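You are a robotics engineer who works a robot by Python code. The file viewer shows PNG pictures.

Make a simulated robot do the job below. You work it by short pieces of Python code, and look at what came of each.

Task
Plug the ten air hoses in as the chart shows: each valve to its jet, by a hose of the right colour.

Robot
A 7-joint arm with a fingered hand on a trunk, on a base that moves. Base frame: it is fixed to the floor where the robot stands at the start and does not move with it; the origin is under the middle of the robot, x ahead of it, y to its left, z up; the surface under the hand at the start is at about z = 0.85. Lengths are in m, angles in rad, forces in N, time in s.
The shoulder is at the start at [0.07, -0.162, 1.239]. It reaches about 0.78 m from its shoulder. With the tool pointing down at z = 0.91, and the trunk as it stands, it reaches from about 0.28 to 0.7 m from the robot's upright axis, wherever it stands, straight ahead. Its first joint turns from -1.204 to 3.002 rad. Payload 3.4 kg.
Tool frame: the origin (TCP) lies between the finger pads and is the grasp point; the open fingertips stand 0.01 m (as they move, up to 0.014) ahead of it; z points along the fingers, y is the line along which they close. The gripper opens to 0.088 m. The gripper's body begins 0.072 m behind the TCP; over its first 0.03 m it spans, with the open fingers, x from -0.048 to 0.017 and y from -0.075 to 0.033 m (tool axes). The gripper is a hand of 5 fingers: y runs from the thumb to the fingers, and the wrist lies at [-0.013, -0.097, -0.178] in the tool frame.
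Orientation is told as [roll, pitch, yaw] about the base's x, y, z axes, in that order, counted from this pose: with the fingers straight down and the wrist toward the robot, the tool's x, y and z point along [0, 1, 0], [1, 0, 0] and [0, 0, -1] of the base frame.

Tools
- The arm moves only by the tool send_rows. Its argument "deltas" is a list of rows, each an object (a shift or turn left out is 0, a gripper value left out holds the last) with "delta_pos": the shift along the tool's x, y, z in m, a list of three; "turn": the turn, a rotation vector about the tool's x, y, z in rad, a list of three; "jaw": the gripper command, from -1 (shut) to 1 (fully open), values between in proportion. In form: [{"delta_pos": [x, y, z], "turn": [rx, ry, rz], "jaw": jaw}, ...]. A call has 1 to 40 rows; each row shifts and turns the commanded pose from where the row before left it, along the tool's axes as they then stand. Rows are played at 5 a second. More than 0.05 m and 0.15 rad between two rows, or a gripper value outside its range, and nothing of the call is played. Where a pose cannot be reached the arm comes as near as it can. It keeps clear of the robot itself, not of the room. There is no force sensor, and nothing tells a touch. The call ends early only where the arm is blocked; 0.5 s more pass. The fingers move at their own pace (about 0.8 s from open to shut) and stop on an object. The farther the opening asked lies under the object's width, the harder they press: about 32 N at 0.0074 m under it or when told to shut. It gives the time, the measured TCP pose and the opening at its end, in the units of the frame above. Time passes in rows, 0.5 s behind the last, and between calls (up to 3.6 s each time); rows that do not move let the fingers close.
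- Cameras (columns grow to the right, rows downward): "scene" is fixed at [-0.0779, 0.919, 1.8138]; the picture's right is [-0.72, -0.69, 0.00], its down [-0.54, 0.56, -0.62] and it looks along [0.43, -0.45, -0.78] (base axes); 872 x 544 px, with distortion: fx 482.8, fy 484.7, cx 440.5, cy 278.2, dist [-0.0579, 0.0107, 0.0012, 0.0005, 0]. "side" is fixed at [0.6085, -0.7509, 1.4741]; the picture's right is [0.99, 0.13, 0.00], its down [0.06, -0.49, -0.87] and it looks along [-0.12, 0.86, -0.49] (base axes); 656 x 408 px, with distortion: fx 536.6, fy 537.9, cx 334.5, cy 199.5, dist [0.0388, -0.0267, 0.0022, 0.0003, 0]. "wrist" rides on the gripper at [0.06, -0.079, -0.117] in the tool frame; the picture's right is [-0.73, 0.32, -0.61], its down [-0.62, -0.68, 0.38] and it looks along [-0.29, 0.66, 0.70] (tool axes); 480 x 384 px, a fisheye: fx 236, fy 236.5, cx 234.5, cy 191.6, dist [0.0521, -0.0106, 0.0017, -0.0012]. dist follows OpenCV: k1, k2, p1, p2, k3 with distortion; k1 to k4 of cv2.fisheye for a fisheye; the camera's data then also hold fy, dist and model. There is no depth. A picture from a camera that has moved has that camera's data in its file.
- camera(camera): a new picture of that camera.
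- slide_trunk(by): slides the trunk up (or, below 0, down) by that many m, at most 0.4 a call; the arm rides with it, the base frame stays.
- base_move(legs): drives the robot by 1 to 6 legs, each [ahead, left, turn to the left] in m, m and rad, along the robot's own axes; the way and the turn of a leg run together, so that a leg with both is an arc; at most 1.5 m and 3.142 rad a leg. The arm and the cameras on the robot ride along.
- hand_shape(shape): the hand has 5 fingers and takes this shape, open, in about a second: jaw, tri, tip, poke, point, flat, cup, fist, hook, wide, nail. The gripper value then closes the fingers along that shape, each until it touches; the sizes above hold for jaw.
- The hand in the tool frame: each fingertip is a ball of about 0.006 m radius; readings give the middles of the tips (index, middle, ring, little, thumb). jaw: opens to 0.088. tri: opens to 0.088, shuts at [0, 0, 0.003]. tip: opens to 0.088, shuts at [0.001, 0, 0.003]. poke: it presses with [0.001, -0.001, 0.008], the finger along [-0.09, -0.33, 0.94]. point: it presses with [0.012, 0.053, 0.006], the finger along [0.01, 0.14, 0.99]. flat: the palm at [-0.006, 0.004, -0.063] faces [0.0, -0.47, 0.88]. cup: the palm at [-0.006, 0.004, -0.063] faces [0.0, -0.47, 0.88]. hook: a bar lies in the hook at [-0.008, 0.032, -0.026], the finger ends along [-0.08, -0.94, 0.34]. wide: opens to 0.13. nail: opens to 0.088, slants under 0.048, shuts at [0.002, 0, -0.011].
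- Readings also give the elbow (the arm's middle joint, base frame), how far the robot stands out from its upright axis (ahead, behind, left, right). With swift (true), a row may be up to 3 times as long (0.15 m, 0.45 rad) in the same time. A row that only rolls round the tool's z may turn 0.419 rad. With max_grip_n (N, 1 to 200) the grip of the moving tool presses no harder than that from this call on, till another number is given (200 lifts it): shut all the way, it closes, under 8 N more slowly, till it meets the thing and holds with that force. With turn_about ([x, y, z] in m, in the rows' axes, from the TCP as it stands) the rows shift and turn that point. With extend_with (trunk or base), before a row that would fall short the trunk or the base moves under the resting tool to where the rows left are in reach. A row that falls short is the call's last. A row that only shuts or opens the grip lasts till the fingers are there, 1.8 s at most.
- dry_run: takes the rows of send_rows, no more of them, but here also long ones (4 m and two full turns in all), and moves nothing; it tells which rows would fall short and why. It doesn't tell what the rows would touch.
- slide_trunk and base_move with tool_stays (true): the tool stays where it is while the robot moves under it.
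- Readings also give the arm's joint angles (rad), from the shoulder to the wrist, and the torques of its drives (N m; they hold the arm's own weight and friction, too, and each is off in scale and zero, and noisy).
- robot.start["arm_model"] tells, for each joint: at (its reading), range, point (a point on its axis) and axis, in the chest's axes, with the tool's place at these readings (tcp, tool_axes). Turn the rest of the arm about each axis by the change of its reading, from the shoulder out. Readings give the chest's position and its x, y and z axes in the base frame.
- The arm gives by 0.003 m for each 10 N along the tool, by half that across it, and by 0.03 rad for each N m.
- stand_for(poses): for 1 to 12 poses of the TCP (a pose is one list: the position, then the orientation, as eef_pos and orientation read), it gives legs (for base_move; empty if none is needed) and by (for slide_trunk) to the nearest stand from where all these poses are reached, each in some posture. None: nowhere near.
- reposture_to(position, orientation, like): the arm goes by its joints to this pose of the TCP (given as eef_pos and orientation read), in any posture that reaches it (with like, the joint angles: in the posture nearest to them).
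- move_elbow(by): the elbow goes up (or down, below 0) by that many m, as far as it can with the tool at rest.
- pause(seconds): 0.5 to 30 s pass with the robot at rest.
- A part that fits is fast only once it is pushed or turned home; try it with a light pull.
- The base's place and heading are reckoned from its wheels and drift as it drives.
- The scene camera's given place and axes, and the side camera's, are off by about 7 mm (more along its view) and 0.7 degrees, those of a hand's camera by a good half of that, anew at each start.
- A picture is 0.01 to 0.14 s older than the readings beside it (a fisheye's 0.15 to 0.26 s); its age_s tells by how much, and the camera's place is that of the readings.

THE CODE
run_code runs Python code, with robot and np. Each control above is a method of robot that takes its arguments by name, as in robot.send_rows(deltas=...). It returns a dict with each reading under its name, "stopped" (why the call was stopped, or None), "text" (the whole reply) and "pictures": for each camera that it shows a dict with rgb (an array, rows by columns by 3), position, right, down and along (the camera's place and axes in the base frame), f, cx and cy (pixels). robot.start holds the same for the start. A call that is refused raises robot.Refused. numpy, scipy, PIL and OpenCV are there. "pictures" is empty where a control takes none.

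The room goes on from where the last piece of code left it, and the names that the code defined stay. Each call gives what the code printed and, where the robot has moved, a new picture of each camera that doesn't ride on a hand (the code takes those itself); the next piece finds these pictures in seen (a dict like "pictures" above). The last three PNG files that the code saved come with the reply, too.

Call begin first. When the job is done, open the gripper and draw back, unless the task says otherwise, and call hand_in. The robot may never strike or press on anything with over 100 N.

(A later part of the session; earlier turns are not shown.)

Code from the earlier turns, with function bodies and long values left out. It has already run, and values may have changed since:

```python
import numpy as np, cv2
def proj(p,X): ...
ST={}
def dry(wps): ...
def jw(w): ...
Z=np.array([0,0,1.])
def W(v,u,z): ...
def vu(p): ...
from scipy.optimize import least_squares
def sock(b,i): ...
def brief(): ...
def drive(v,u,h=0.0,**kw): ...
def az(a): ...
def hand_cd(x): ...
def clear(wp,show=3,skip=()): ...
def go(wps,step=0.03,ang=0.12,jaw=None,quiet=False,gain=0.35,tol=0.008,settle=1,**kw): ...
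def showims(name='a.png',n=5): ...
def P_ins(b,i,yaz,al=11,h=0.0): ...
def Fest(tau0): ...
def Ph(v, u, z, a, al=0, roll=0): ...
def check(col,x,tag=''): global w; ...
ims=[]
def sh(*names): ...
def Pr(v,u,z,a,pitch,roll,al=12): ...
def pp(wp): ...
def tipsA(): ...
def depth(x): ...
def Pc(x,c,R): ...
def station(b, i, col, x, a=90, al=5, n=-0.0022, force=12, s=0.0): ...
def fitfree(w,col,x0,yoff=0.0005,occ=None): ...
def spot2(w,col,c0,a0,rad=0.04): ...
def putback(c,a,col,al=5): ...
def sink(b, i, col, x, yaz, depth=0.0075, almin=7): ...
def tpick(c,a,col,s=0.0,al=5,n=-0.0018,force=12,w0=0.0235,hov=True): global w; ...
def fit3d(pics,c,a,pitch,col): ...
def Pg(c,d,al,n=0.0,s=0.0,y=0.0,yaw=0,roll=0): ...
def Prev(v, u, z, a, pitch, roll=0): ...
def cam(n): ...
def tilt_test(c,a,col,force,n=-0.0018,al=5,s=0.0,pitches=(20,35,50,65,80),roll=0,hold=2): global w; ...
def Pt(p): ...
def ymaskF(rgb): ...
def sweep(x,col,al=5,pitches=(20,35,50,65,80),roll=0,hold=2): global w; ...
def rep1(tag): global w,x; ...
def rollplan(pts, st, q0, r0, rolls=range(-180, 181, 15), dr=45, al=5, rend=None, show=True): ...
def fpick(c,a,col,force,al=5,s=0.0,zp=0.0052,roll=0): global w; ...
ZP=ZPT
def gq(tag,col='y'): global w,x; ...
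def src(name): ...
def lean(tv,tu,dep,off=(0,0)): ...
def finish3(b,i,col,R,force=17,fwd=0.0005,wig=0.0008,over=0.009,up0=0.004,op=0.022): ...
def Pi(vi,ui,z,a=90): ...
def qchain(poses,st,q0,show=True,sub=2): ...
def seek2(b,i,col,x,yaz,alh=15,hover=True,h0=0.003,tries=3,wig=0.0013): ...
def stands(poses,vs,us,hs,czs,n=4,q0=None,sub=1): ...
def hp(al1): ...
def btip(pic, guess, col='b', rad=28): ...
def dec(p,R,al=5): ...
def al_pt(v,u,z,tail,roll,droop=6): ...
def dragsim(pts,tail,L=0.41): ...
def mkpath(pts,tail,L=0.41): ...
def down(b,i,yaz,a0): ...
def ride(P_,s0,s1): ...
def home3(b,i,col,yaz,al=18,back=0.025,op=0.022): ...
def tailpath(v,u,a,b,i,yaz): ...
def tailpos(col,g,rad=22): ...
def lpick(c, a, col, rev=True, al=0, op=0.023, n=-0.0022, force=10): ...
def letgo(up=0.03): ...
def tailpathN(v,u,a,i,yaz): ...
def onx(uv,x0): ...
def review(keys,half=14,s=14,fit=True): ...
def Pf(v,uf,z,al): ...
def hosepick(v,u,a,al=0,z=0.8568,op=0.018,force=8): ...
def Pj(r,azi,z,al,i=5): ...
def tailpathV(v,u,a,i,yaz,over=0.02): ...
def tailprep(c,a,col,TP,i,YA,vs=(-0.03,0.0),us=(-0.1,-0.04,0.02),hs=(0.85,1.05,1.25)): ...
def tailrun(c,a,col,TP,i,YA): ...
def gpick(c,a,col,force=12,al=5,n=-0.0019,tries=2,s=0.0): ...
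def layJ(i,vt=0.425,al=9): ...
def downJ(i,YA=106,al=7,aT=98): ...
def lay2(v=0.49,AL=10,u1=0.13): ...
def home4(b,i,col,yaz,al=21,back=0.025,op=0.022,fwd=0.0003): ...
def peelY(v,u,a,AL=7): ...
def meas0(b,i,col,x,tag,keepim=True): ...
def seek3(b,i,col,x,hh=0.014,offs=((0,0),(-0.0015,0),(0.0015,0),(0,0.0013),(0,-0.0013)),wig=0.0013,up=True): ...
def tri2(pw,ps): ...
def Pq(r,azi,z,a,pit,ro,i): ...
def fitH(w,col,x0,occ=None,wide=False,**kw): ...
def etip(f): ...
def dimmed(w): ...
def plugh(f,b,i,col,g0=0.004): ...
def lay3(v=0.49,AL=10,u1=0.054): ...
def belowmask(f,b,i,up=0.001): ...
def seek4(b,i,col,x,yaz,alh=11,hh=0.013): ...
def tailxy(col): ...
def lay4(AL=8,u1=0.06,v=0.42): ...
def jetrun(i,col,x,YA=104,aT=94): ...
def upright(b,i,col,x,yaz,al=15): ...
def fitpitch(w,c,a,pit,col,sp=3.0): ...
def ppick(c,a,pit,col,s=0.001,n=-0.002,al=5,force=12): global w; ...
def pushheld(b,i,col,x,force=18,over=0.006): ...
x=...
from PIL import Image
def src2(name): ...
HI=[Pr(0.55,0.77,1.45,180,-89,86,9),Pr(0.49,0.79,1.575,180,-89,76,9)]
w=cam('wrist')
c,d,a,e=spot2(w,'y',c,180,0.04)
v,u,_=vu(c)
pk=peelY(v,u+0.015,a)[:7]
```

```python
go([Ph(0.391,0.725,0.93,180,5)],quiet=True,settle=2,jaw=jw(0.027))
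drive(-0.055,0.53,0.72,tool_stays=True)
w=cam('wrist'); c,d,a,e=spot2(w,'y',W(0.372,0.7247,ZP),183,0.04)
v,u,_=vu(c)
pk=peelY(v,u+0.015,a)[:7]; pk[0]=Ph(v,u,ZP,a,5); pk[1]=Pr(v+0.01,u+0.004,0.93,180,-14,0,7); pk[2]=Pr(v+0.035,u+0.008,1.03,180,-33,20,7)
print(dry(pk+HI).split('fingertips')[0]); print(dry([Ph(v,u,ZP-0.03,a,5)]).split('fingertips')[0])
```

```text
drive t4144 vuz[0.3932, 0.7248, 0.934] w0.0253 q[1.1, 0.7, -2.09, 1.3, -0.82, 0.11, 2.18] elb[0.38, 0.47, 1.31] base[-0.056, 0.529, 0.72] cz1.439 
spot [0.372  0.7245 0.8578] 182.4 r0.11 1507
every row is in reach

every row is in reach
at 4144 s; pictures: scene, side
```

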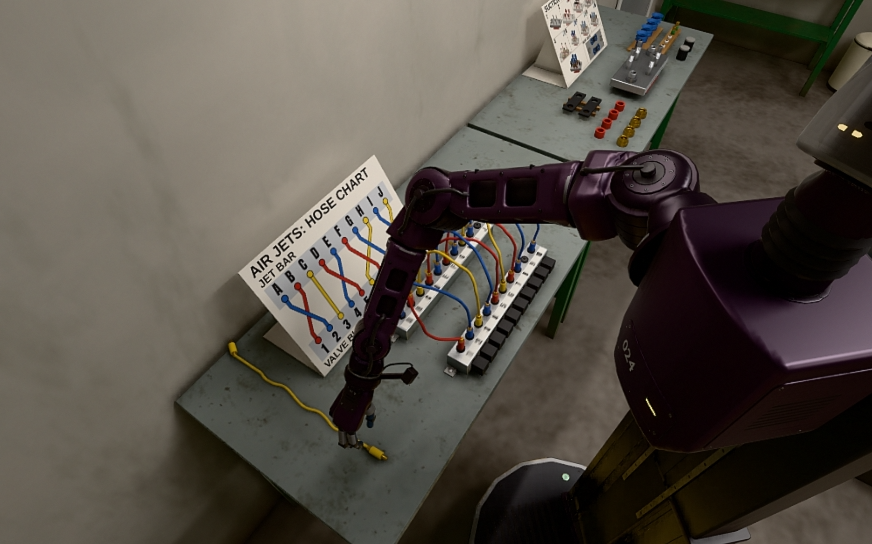

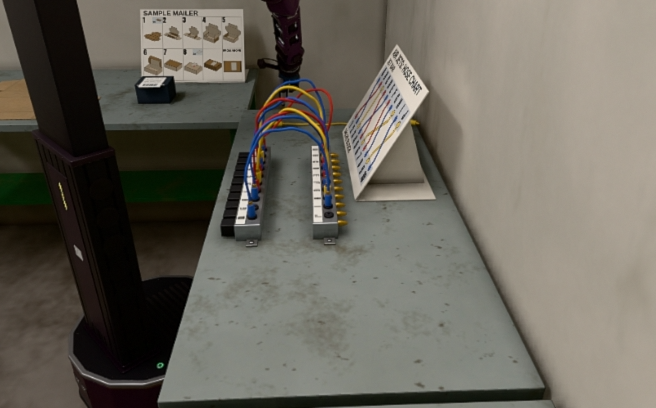

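```python
ims.clear()
x=gpick(c,a,'y',al=5,n=-0.002)
go(pk[1:4],step=0.02,ang=0.09,quiet=True,settle=1); x=check('y',x,'p3')
if ST['he']<0.27:
    go(pk[4:],step=0.02,ang=0.09,quiet=True,settle=2); x=check('y',x,'p6')
print(brief()); showims('a.png')
```

```text
plug [0.373  0.7248 0.8578] 182.6 res 0.103 moved [ 1.1  0.3 -0. ]
   down [-0.5 -1.3 -0.3] [ 5.1 -1.7] r0.11
   down [-0.2 -0.9 -1.2] [ 4.9 -1.5] r0.11
   down [-0.1 -1.3 -0.2] [ 5.1 -1.5] r0.12
   down [-0.6 -1.2 -0.4] [ 5.  -1.7] r0.11
   shut [ 0.1 -2.1 -0.3] [ 5.1 -3.8] r0.12 tips y -0.3 0.0101
   lifted [-0.4 -1.4 -0.2] [ 7.4 -2.7] r0.11 ty -0.3 w 0.0085
   depth [0.9 1.9 0.1] [[8.4, 10.4, 4.2], [-7.7, 10.9, 3.2], [-0.3, -11.3, 2.3]]
   p3 [-0.4 -1.4 -0.2] [ 4.1 -2.3] r0.10 ty -0.1 w 0.0096
   p6 [-0.7 -1.1 -0.2] [ 5.5 -2.2] r0.11 ty -0.4 w 0.0095
t4162 vuz[0.6613, 0.7359, 1.3209] w0.0095 q[0.54, 0.65, -0.21, 1.36, 0.7, -0.08, 1.56] elb[0.33, 0.42, 1.24] base[-0.057, 0.529, 0.72] cz1.439
at 4163 s; pictures: scene, side, a.png
```

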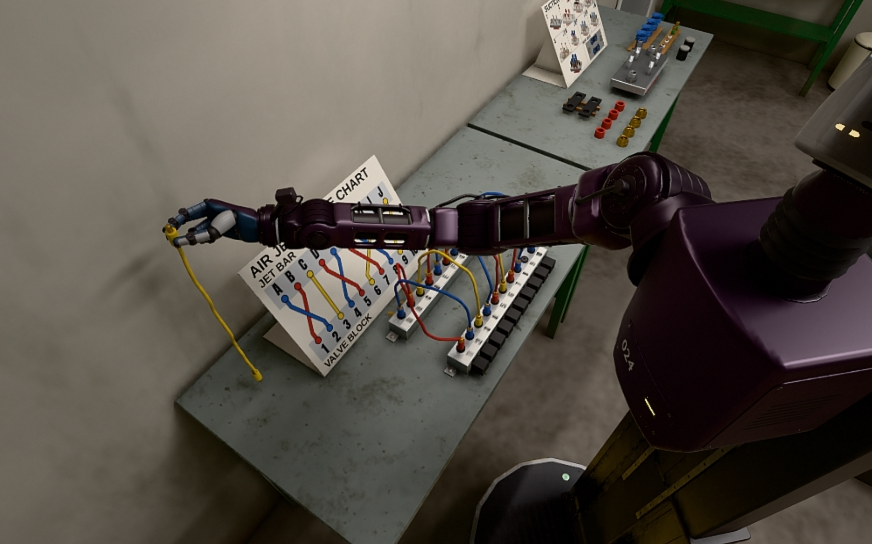

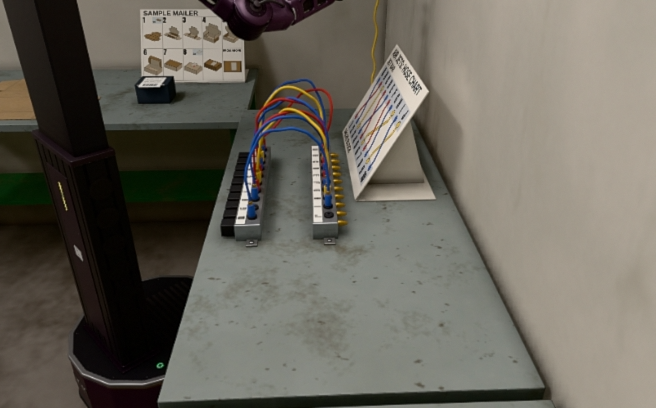

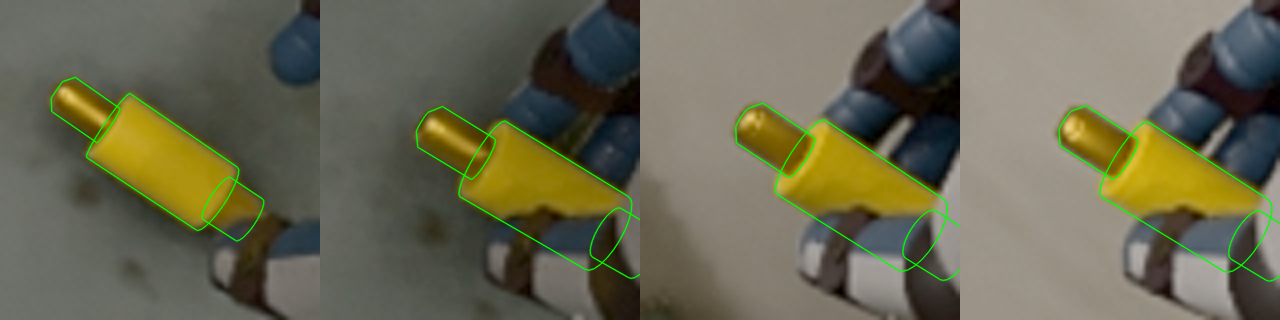

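```python
ims.clear()
print(dry(HI).split('fingertips')[0])
go(HI,step=0.02,ang=0.09,quiet=True,settle=3); x=check('y',x,'hi'); print(brief(),tipsA()[[0,1,4]].tolist(),depth(x)); showims('a.png')
```

```text
every row is in reach

   hi [ 0.1 -1.3 -0.2] [ 5.4 -2.3] r0.10 ty -0.4 w 0.0094
t4169 vuz[0.4907, 0.7877, 1.5778] w0.0094 q[0.96, 0.69, -0.2, 1.91, 0.91, -0.88, 1.84] elb[0.39, 0.45, 1.32] base[-0.057, 0.529, 0.72] cz1.439  [[7.6, 10.7, 4.1], [-6.6, 10.3, 1.9], [-0.3, -11.3, 2.3]] [1.1 0.2 0. ]
at 4170 s; pictures: scene, side, a.png
```

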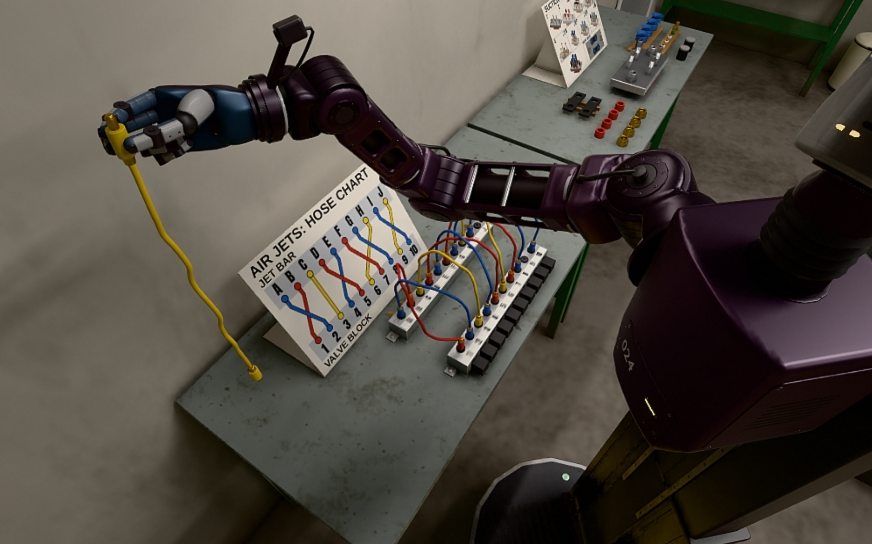

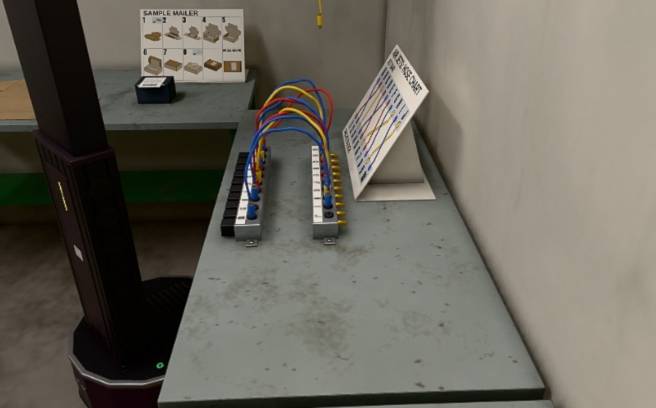

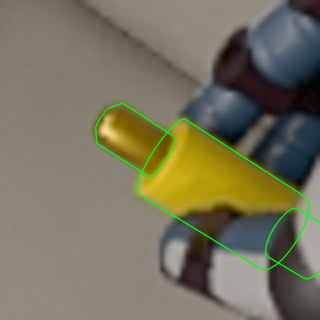

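```python
ims.clear()
drive(-0.10,-0.25,0.6)
x=check('y',x,'driven'); print(brief(),tipsA()[[0,1,4]].tolist(),depth(x)); showims('a.png')
DN=[Pr(0.47,-0.10,1.45,180,-89,88,9),Pr(0.46,-0.18,1.35,150,-88,68,9),Pr(0.43,-0.265,1.315,125,-86,48,9)]
L4=lay4(8,0.022,0.42)
print(dry(DN+L4).split('fingertips')[0])
```

```text
drive t4179 vuz[0.4698, -0.0621, 1.5772] w0.0094 q[0.96, 0.69, -0.2, 1.92, 0.91, -0.88, 1.84] elb[0.33, -0.38, 1.32] base[-0.106, -0.257, 0.598] cz1.440 
   driven [-0.8 -1.4 -0.2] [ 6.2 -2.2] r0.12 ty -0.4 w 0.0094
t4179 vuz[0.4698, -0.0621, 1.5772] w0.0094 q[0.96, 0.69, -0.2, 1.92, 0.91, -0.88, 1.84] elb[0.33, -0.38, 1.32] base[-0.106, -0.257, 0.598] cz1.440  [[7.6, 10.7, 4.1], [-6.6, 10.3, 1.9], [-0.3, -11.3, 2.3]] [1.1 0.4 0.1]
every row is in reach
at 4180 s; pictures: scene, side, a.png
```

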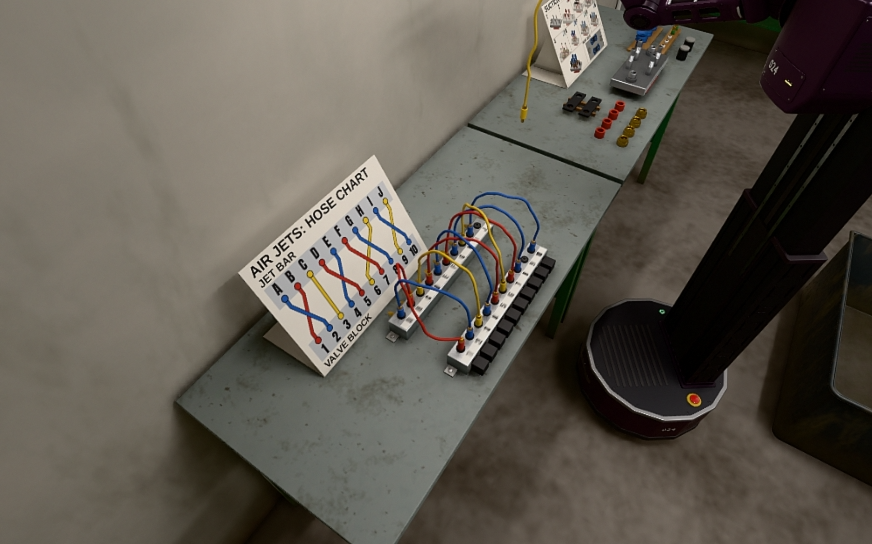

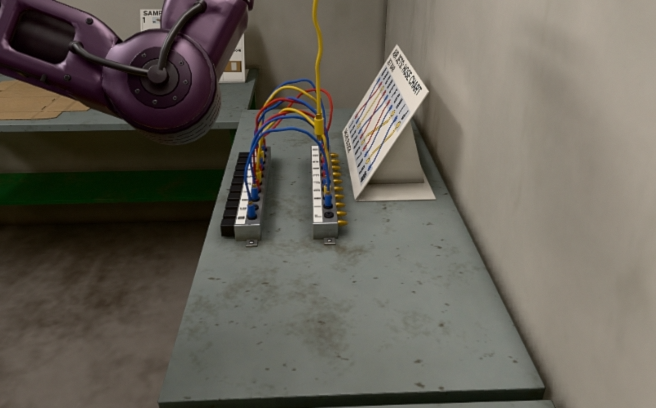

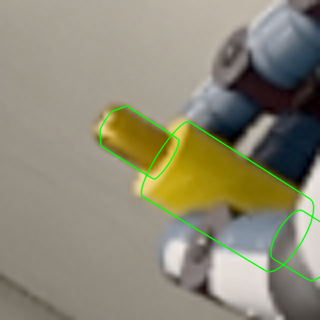

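```python
ims.clear()
DN=[Pr(0.47,-0.10,1.45,180,-89,88,9),Pr(0.455,-0.18,1.36,150,-88,68,9),Pr(0.425,-0.27,1.318,125,-86,48,9)]
go(DN,step=0.02,ang=0.09,quiet=True,settle=4); x=check('y',x,'dn'); print(brief(),tipsA()[[0,1,4]].tolist(),depth(x)); showims('a.png')
print(tailxy('y'))
```

```text
dn [-0.5 -1.5 -0.1] [ 6.1 -2.4] r0.13 ty -0.4 w 0.0094
t4185 vuz[0.425, -0.2746, 1.3174] w0.0094 q[-0.53, 0.7, 0.5, 2.24, 0.78, -0.15, 1.67] elb[0.08, -0.57, 1.23] base[-0.106, -0.257, 0.598] cz1.438  [[7.6, 10.7, 4.1], [-6.6, 10.3, 1.9], [-0.3, -11.3, 2.3]] [1.2 0.5 0.2]
[ 0.4422 -0.2304]
at 4186 s; pictures: scene, side, a.png
```

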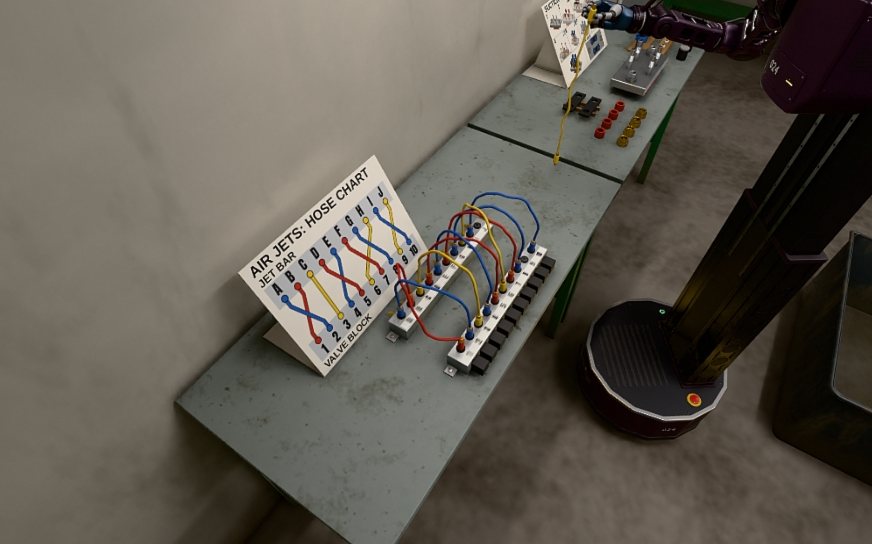

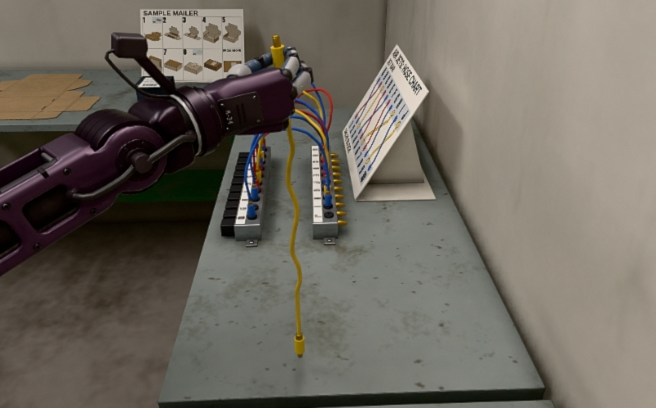

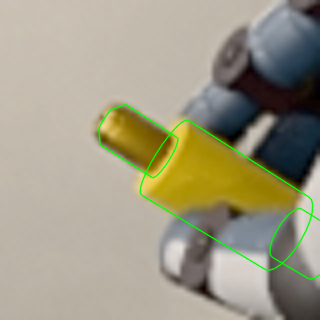

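```python
sc=cam('scene'); sd=cam('side')
def tri2(a,b):
    s=least_squares(lambda q:np.r_[proj(sc,W(*q)[None])[0]-a,proj(sd,W(*q)[None])[0]-b],[0.45,-0.2,0.9]); return s.x.round(4),s.fun.round(1)
Image.fromarray(np.hstack([np.array(Image.fromarray(sc['rgb'][135:185,531:581]).resize((500,500),Image.LANCZOS)),np.array(Image.fromarray(sd['rgb'][325:375,275:325]).resize((500,500),Image.LANCZOS))])).save('a.png')
print(tri2(np.array([556,164.5]),np.array([300,357])))
```

```text
(array([ 0.4434, -0.2582,  0.8721]), array([-0.9, -0.4, -0.5,  0.1]))
at 4186 s; pictures: a.png
```

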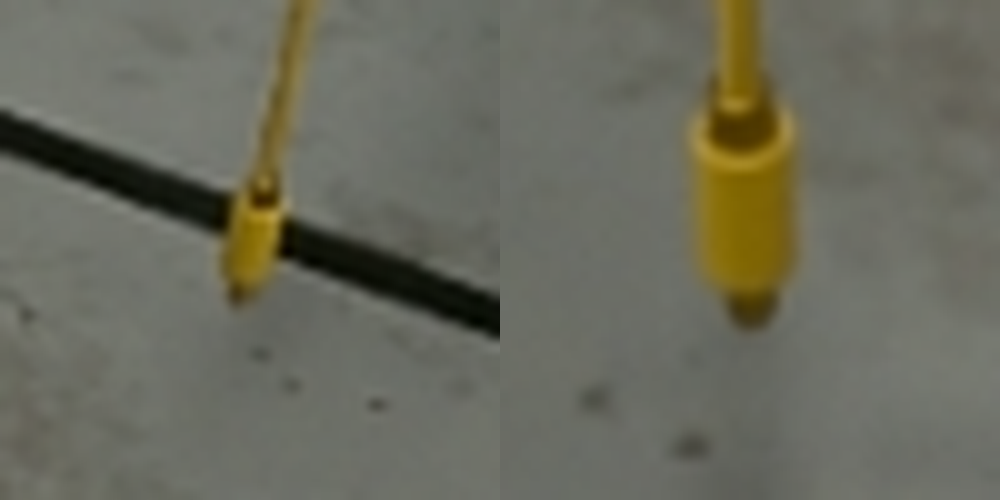

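```python
ims.clear()
AL=8
L4=[Pr(0.39,-0.275,1.31,120,-86,44,AL),Pr(0.39,-0.27,1.295,115,-85,40,AL),Pr(0.395,-0.22,1.287,100,-84,27,AL),Pr(0.402,-0.173,1.279,88,-80,20,AL),Pr(0.415,-0.118,1.264,81,-75,18,AL),Pr(0.438,-0.046,1.232,78,-68,24,AL),Pr(0.46,0.022,1.197,78,-58,38,AL)]
t=dry(L4); print(t.split('fingertips')[0])
if t.startswith('every'):
    go(L4[:1],step=0.012,ang=0.08,quiet=True,settle=5)
    for k in range(1,5):
        go(L4[k:k+1],step=0.012,ang=0.08,quiet=True,settle=1); x=check('y',x,'L%d'%k); print('   ',tailxy('y'))
        if ST['he']>0.27 or x[3]<-0.05 or x[3]>0.4: break
    print(brief()); showims('a.png')
```

```text
every row is in reach

   L1 [-0.4 -1.5 -0.1] [ 6.1 -2.3] r0.13 ty -0.9 w 0.0094
    [ 0.4144 -0.2518]
   L2 [-0.4 -1.8 -0. ] [ 5.6 -2.2] r0.13 ty 0.1 w 0.0093
    [ 0.4171 -0.252 ]
   L3 [-0.4 -1.7 -0.1] [ 4.2 -2.1] r0.13 ty 0.1 w 0.0093
    [ 0.4449 -0.1836]
   L4 [-0.5 -1.6 -0.1] [ 4.1 -2.1] r0.14 ty 0.1 w 0.0093
    [ 0.3957 -0.2101]
t4198 vuz[0.4128, -0.1211, 1.2654] w0.0093 q[-0.08, 0.08, 0.04, 2.3, -0.16, -0.7, 1.65] elb[0.06, -0.37, 1.13] base[-0.106, -0.257, 0.598] cz1.439
at 4200 s; pictures: scene, side, a.png
```

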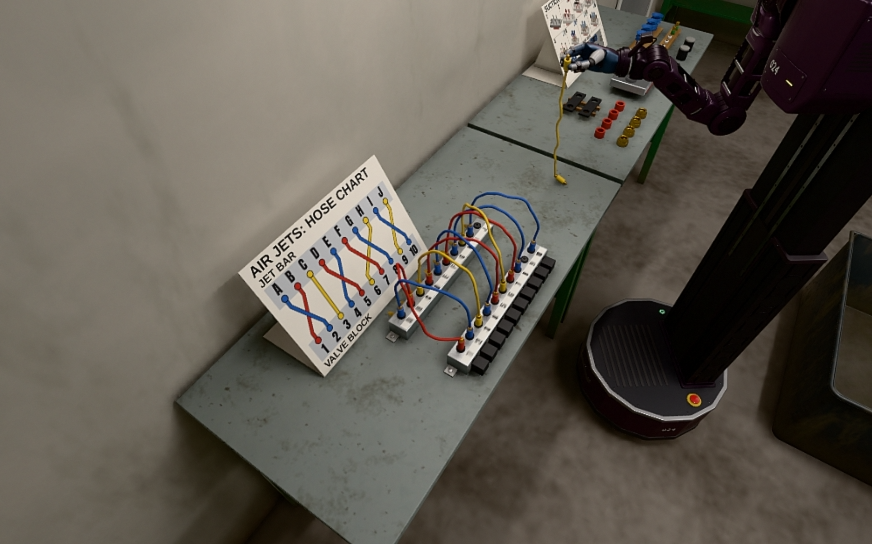

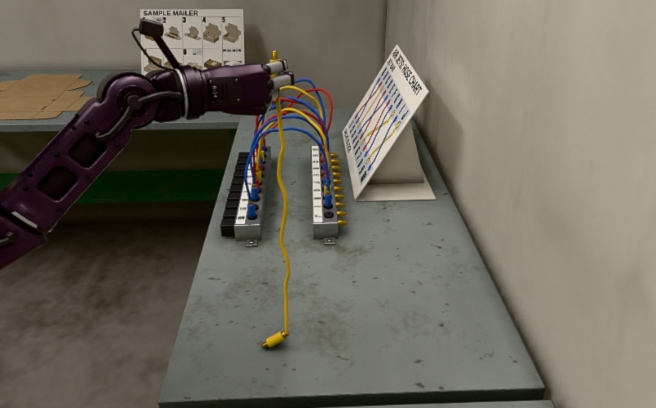

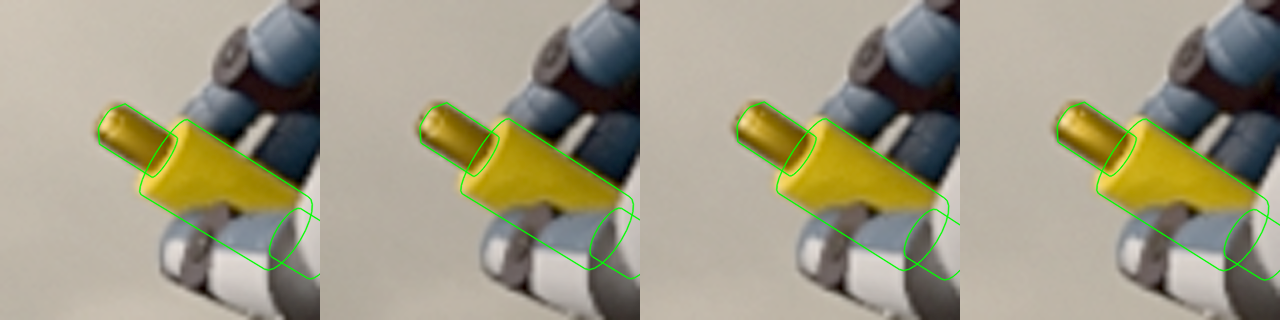

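```python
full=[L4[-1]]+downJ(9,104,7,94)+[P_ins(1,9,104,10,0.013),P_ins(1,9,104,15,0.0)]
clear(full,4)
q0=list(ST['r']['joint angles']) if 'joint angles' in ST['r'] else None
print(q0)
o=stands(full,(-0.06,-0.03),(-0.20,-0.15,-0.10),(0.5,0.6,0.75),[1.44],q0=q0,n=6)
```

```text
clear [('plug1_8', 11, 'idip', '35/35'), ('jsock', 14, 'idip', '35/35'), ('jet', 14, 'idip', '35/35'), ('table', 22, 'cam', '35/35')]
[-0.082, 0.084, 0.038, 2.299, -0.162, -0.703, 1.653]
[-0.06 -0.1   0.75  1.44] [0.33, 0.51, 0.33, 0.18, 0.43, 0.59, 0.61, 0.6] [-0.2  0.1 -0.   2.2 -1.1 -0.9  2.1] [ 0.4  0.4 -1.2  0.6 -1.9 -0.7  1.6]
[-0.03 -0.1   0.75  1.44] [0.27, 0.45, 0.3, 0.18, 0.44, 0.61, 0.73, 0.78] [-0.3  0.1 -0.1  2.2 -1.2 -0.9  2.2] [ 0.3  0.4 -1.1  0.8 -1.9 -0.6  1.4]
[-0.06 -0.1   0.6   1.44] [0.4, 0.52, 0.32, 0.16, 0.42, 0.57, 0.32, 0.29] [-0.1  0.1 -0.2  2.1 -1.1 -0.9  2.1] [ 0.6  0.2 -1.5  0.3 -2.  -0.7  1.8]
[-0.03 -0.1   0.6   1.44] [0.34, 0.5, 0.3, 0.17, 0.44, 0.61, 0.63, 0.62] [-0.2  0.1 -0.3  2.2 -1.2 -0.9  2.1] [ 0.5  0.3 -1.3  0.7 -1.9 -0.6  1.5]
[-0.03 -0.15  0.75  1.44] [0.38, 0.45, 0.26, 0.16, 0.44, 0.62, 0.56, 0.56] [-0.2  0.  -0.2  2.1 -1.2 -1.   2.2] [ 0.5  0.3 -1.2  0.6 -1.9 -0.7  1.4]
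[-0.03 -0.1   0.5   1.44] [0.39, 0.49, 0.29, 0.16, 0.43, 0.6, 0.46, 0.45] [-0.1  0.1 -0.4  2.1 -1.2 -0.9  2.1] [ 0.6  0.1 -1.4  0.5 -1.9 -0.7  1.6]
at 4200 s; pictures: none, as the robot has not moved
```

```python
ims.clear(); ok=False
good=lambda: ST['he']<0.27 and -0.08<x[3]<0.4
for k in (5,6):
    go(L4[k:k+1],step=0.012,ang=0.08,quiet=True,settle=1); x=check('y',x,'L%d'%k); print('   ',tailxy('y'))
    if not good(): break
if good():
    drive(-0.03,-0.09,0.65,tool_stays=True); x=check('y',x,'drv'); print('   ',tailxy('y'))
    t=dry(downJ(9,104,7,94)+[P_ins(1,9,104,10,0.013),P_ins(1,9,104,15,0.0)]); print(t.split('fingertips')[0])
    if good() and t.startswith('every'):
        ok,x=jetrun(9,'y',x,YA=104,aT=94); print('ok',ok)
        if ok:
            d,x=upright(1,9,'y',x,ST['YA']); print('depth',d)
print(brief()); showims('a.png')
```

```text
L5 [-0.6 -1.5 -0.1] [ 4.2 -2.3] r0.13 ty -0.1 w 0.01
    [ 0.3524 -0.1684]
   L6 [-0.7 -1.6 -0.1] [ 5.  -2.5] r0.14 ty -0.1 w 0.0091
    [ 0.3523 -0.1686]
drive t4209 vuz[0.4576, 0.0082, 1.1985] w0.0095 q[-0.25, 0.11, -0.21, 2.23, -1.14, -0.93, 2.15] elb[0.1, -0.23, 1.13] base[-0.028, -0.093, 0.648] cz1.438 
   drv [-0.9 -1.7 -0.1] [ 4.7 -2.2] r0.13 ty -0.2 w 0.0095
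    [ 0.3433 -0.1681]
every row is in reach

   B2 t4214.1 [-1.2 -1.7 -0. ] [12.1 -2.7] r0.16 ty -1.0 w 0.0097
   tail [ 0.315 -0.169] 236
   B4 t4217.9 YA 104 [-0.9 -1.5 -0.1] [ 9.3 -2.1] r0.17 ty -0.6 w 0.009
   high [-0.7 -1.3 -0.2] [ 8.6 -1.7] r0.13 ray -3.6 side 0.8 z 11.7 tilt [-1. -1.] 42 [-2.5 -2.4  0.1]
   high [-0.6 -1.1 -0.3] [ 7.5 -1.8] r0.13 ray 6.0 side 1.8 z 12.1 tilt [-2. -1.] 42 [ 3.8  6.  -0.2]
   high [-0.6 -1.2 -0.3] [ 8.1 -1.8] r0.12 ray 2.3 side -0.2 z 13.0 tilt [-1. -1.] 43 [ 1.3  0.9 -0.6]
   low [-0.6 -1.1 -0.3] [ 7.7 -1.9] r0.11 ray -1.6 side 0.2 z 3.0 tilt [-2. -1.] F [-1.  0. -0.]
   in [-2.7 -1.  -0.3] [ 8.7 -2.8] r0.13 ray -0.5 side -0.6 z 1.4 tilt [-1. -1.] F [ 0. -1. -5.]
   in [-2.7 -1.  -0.3] [ 8.4 -2.5] r0.12 ray -1.7 side -0.6 z -0.2 tilt [-1. -1.] F [ 0. -0. -7.]
   up [-0.2 -1.2 -0.2] [ 0.9 -0.8] r0.17 ray -3.0 side 1.8 z 3.2 tilt [-9. -2.] F [ 1. -1.  0.]
   low [-0.6 -1.1 -0.3] [11.  -2.4] r0.11 ray 0.8 side -3.1 z 2.4 tilt [ 1. -1.] F [ 0. -0.  0.]
   in [-2.  -0.6 -0.4] [11.2 -2.7] r0.13 ray -1.8 side -0.2 z 1.1 tilt [ 1. -1.] F [ 0.  0. -5.]
   in [-2.2 -0.5 -0.5] [ 7.9 -2.6] r0.13 ray -1.9 side -0.6 z 0.9 tilt [-2. -1.] F [ 0. -0. -6.]
   in [-2.7 -0.5 -0.5] [10.7 -2.6] r0.13 ray -0.7 side -0.4 z 0.8 tilt [ 1. -1.] F [ 0.  0. -9.]
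   up [ 0.6 -0.8 -0.3] [ 1.3 -1. ] r0.16 ray -3.4 side 1.3 z 2.5 tilt [-9. -2.] F [ 1.  0. -0.]
   low [-0.3 -1.  -0.3] [ 6.5 -1.8] r0.12 ray 1.7 side -0.6 z 3.5 tilt [-4. -1.] F [ 0.  1. -0.]
   in [-1.  -0.3 -0.5] [12.9 -2.3] r0.17 ray 3.7 side -0.8 z -1.1 tilt [3. 0.] F [ 1. -1. -2.]
   in [-1.2  0.1 -0.6] [15.5 -2.4] r0.23 ray 3.8 side -2.5 z -2.2 tilt [5. 1.] F [ 0.  1. -4.]
   in [-1.2  0.3 -0.7] [17.2 -2.6] r0.21 ray 4.3 side -3.1 z -3.7 tilt [7. 1.] F [ 1.  1. -3.]
ok True
   upright [-1.7 -0.5 -0.5] [34.3 -2.1] r0.16 ray 3.5 side -3.5 z -3.0 tilt [19.  4.] F [-1. -1. -2.]
depth -0.0029528403349056136
t4252 vuz[0.4988, 0.114, 0.9173] w0.0071 q[0.28, 0.31, -0.79, 0.83, -2.35, -0.51, 1.56] elb[0.25, -0.18, 1.15] base[-0.026, -0.09, 0.648] cz1.440
at 4252 s; pictures: scene, side, a.png
```

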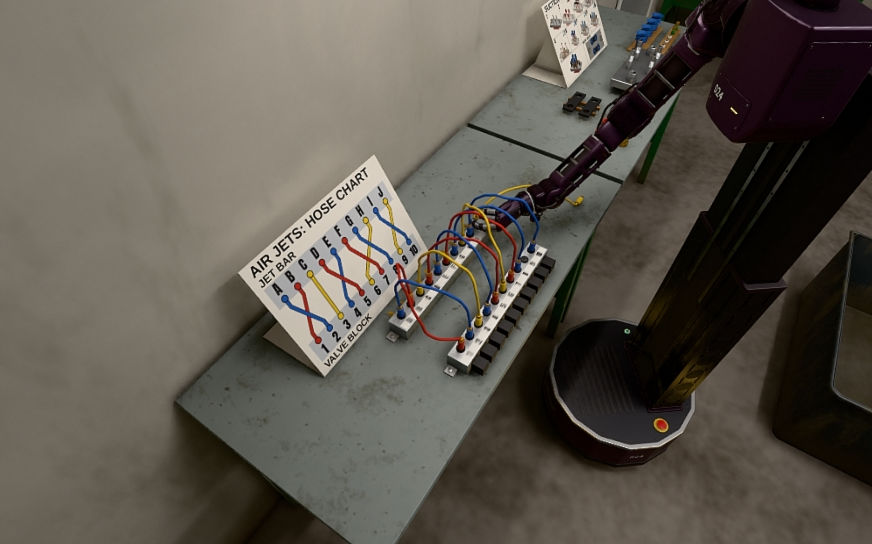

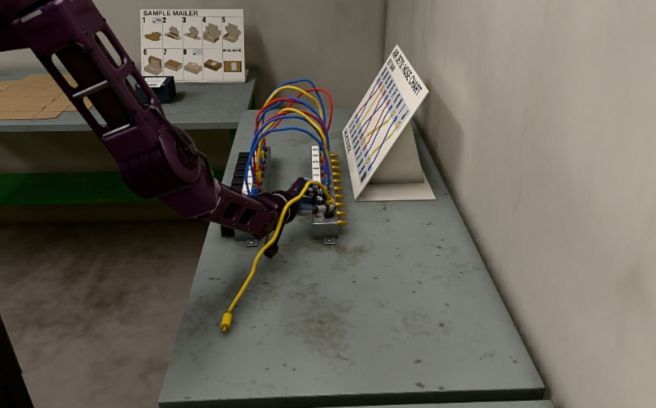

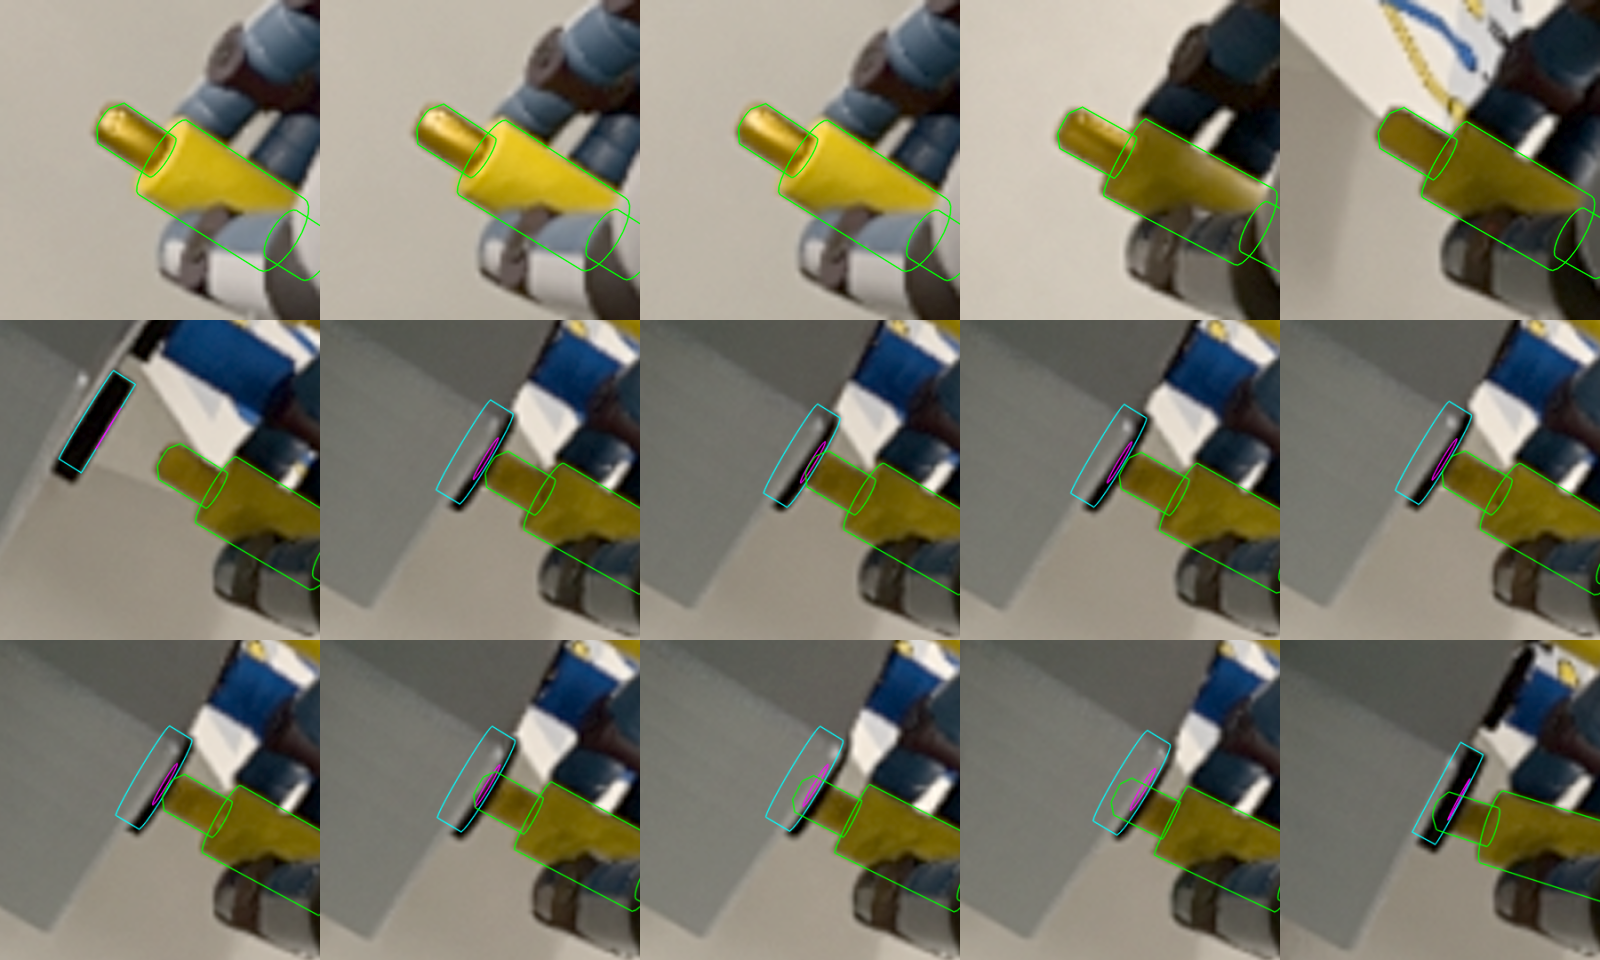

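```python
ims.clear()
x,e=meas0(1,9,'y',x,'now'); print(vu(e+sock(1,9))-vu(sock(1,9)), vu(ST['ray']+sock(1,9))-vu(sock(1,9)), tipsA()[[0,1,4]].tolist())
w=cam('wrist'); Image.fromarray(w['rgb']).resize((960,768),Image.LANCZOS).save('wbig.png'); showims('a.png')
```

```text
/workdir/runs/start0/lib28.py
/workdir/runs/start0/lib28.py
/workdir/runs/start0/lib11.py
   now [-1.1 -0.6 -0.4] [32.8 -1.9] r0.19 ray 2.5 side -3.5 z -2.1 tilt [17.  4.] F [-1. -1. -1.]
[ 0.0042 -0.0007 -0.0021] [0.7106 0.7036 0.    ] [[8.1, 8.8, 4.4], [-7.2, 9.9, 2.9], [0.9, -11.3, 3.0]]
at 4252 s; pictures: wbig.png, a.png
```

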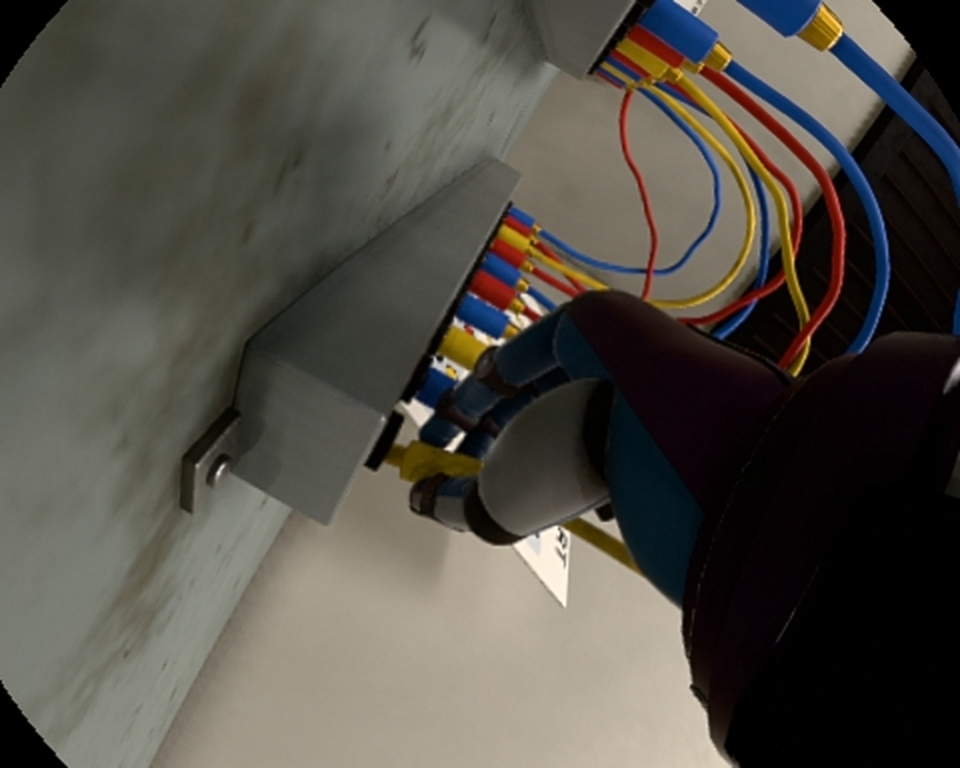

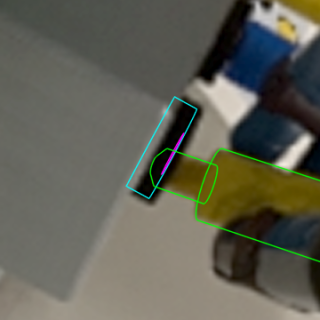

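```python
ims.clear(); ST['tau0']=np.array(ST['r']['joint torques'])
for k in range(4):
    ch,dh=hand_cd(x); dw=ST['R']@dh; sh=0.023*dw*[1,1,0]; R=ST['R']
    f_=0.85 if k==0 else 0.7
    pd=ST['p']+f_*sh-0.0012*Z
    go([(ST['p']+0.5*f_*sh-0.0006*Z,R),(pd,R)]+([(pd+0.0008*az(t),R) for t in (0,120,240,0)]+[(pd,R)] if k else []),step=0.003,quiet=True,gain=0,settle=3)
    xx=x.copy(); xx[3]=x[3]-f_*0.8*(x[3]-np.radians(15))
    x,e=meas0(1,9,'y',xx,'str'); print(vu(e+sock(1,9))-vu(sock(1,9)))
    if ST['he']>0.3 or e[2]<-0.0048 or Fest(ST['tau0'])[2]<-8 or e[2]>0: break
print(brief(),tipsA()[[0,1,4]].tolist()); showims('a.png')
```

```text
str [-0.7 -0.5 -0.5] [29.4 -2.1] r0.14 ray 5.3 side -5.0 z -4.0 tilt [14.  3.] F [ 3.  1. -0.]
[ 0.0073  0.0002 -0.004 ]
   str [-0.4  0.1 -0.7] [27.8 -2.1] r0.14 ray 9.5 side -8.6 z -5.1 tilt [13.  3.] F [ 2.  4. -4.]
[ 0.0128  0.0006 -0.0051]
t4256 vuz[0.5085, 0.1155, 0.9152] w0.0063 q[0.33, 0.3, -0.84, 0.73, -2.37, -0.55, 1.63] elb[0.26, -0.16, 1.16] base[-0.026, -0.09, 0.647] cz1.440  [[8.1, 8.8, 4.4], [-6.9, 9.2, 3.6], [1.9, -13.2, 2.7]]
at 4256 s; pictures: scene, side, a.png
```

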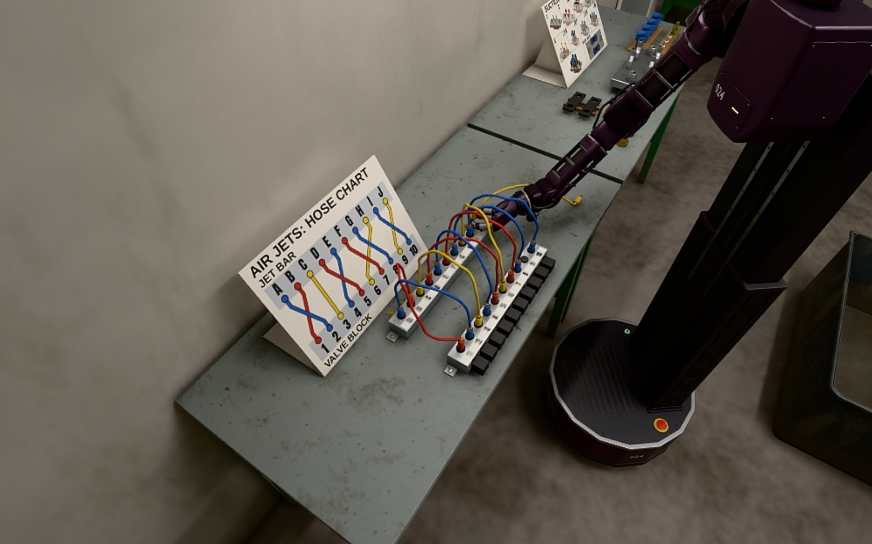

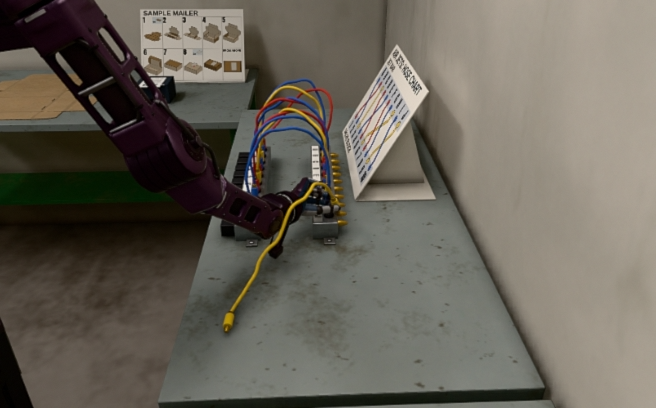

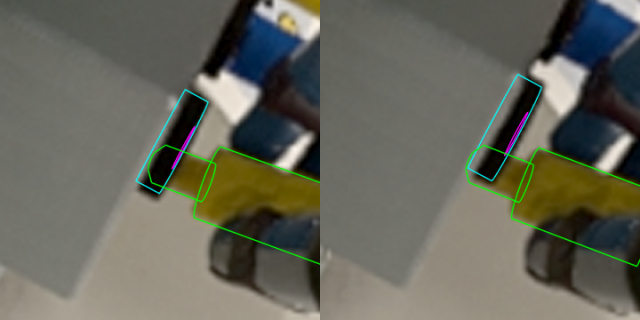

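```python
sc=seen['scene']; sd=seen['side']; w=cam('wrist')
A=Image.fromarray(np.clip(sd['rgb'][175:245,295:365].astype(float)*1.5,0,255).astype(np.uint8)).resize((840,840),Image.LANCZOS)
B=Image.fromarray(np.clip(sc['rgb'][190:260,445:515].astype(float)*1.5,0,255).astype(np.uint8)).resize((840,840),Image.LANCZOS)
Image.fromarray(np.hstack([np.array(A),np.array(B)])).save('a.png')
Image.fromarray(np.clip(w['rgb'][150:280,130:260].astype(float)*1.7,0,255).astype(np.uint8)).resize((1040,1040),Image.LANCZOS).save('b.png')
```

```text
/workdir/runs/start0/lib17.py
/workdir/runs/start0/lib16.py
/workdir/runs/start0/lib38.py
at 4256 s; pictures: a.png, b.png
```

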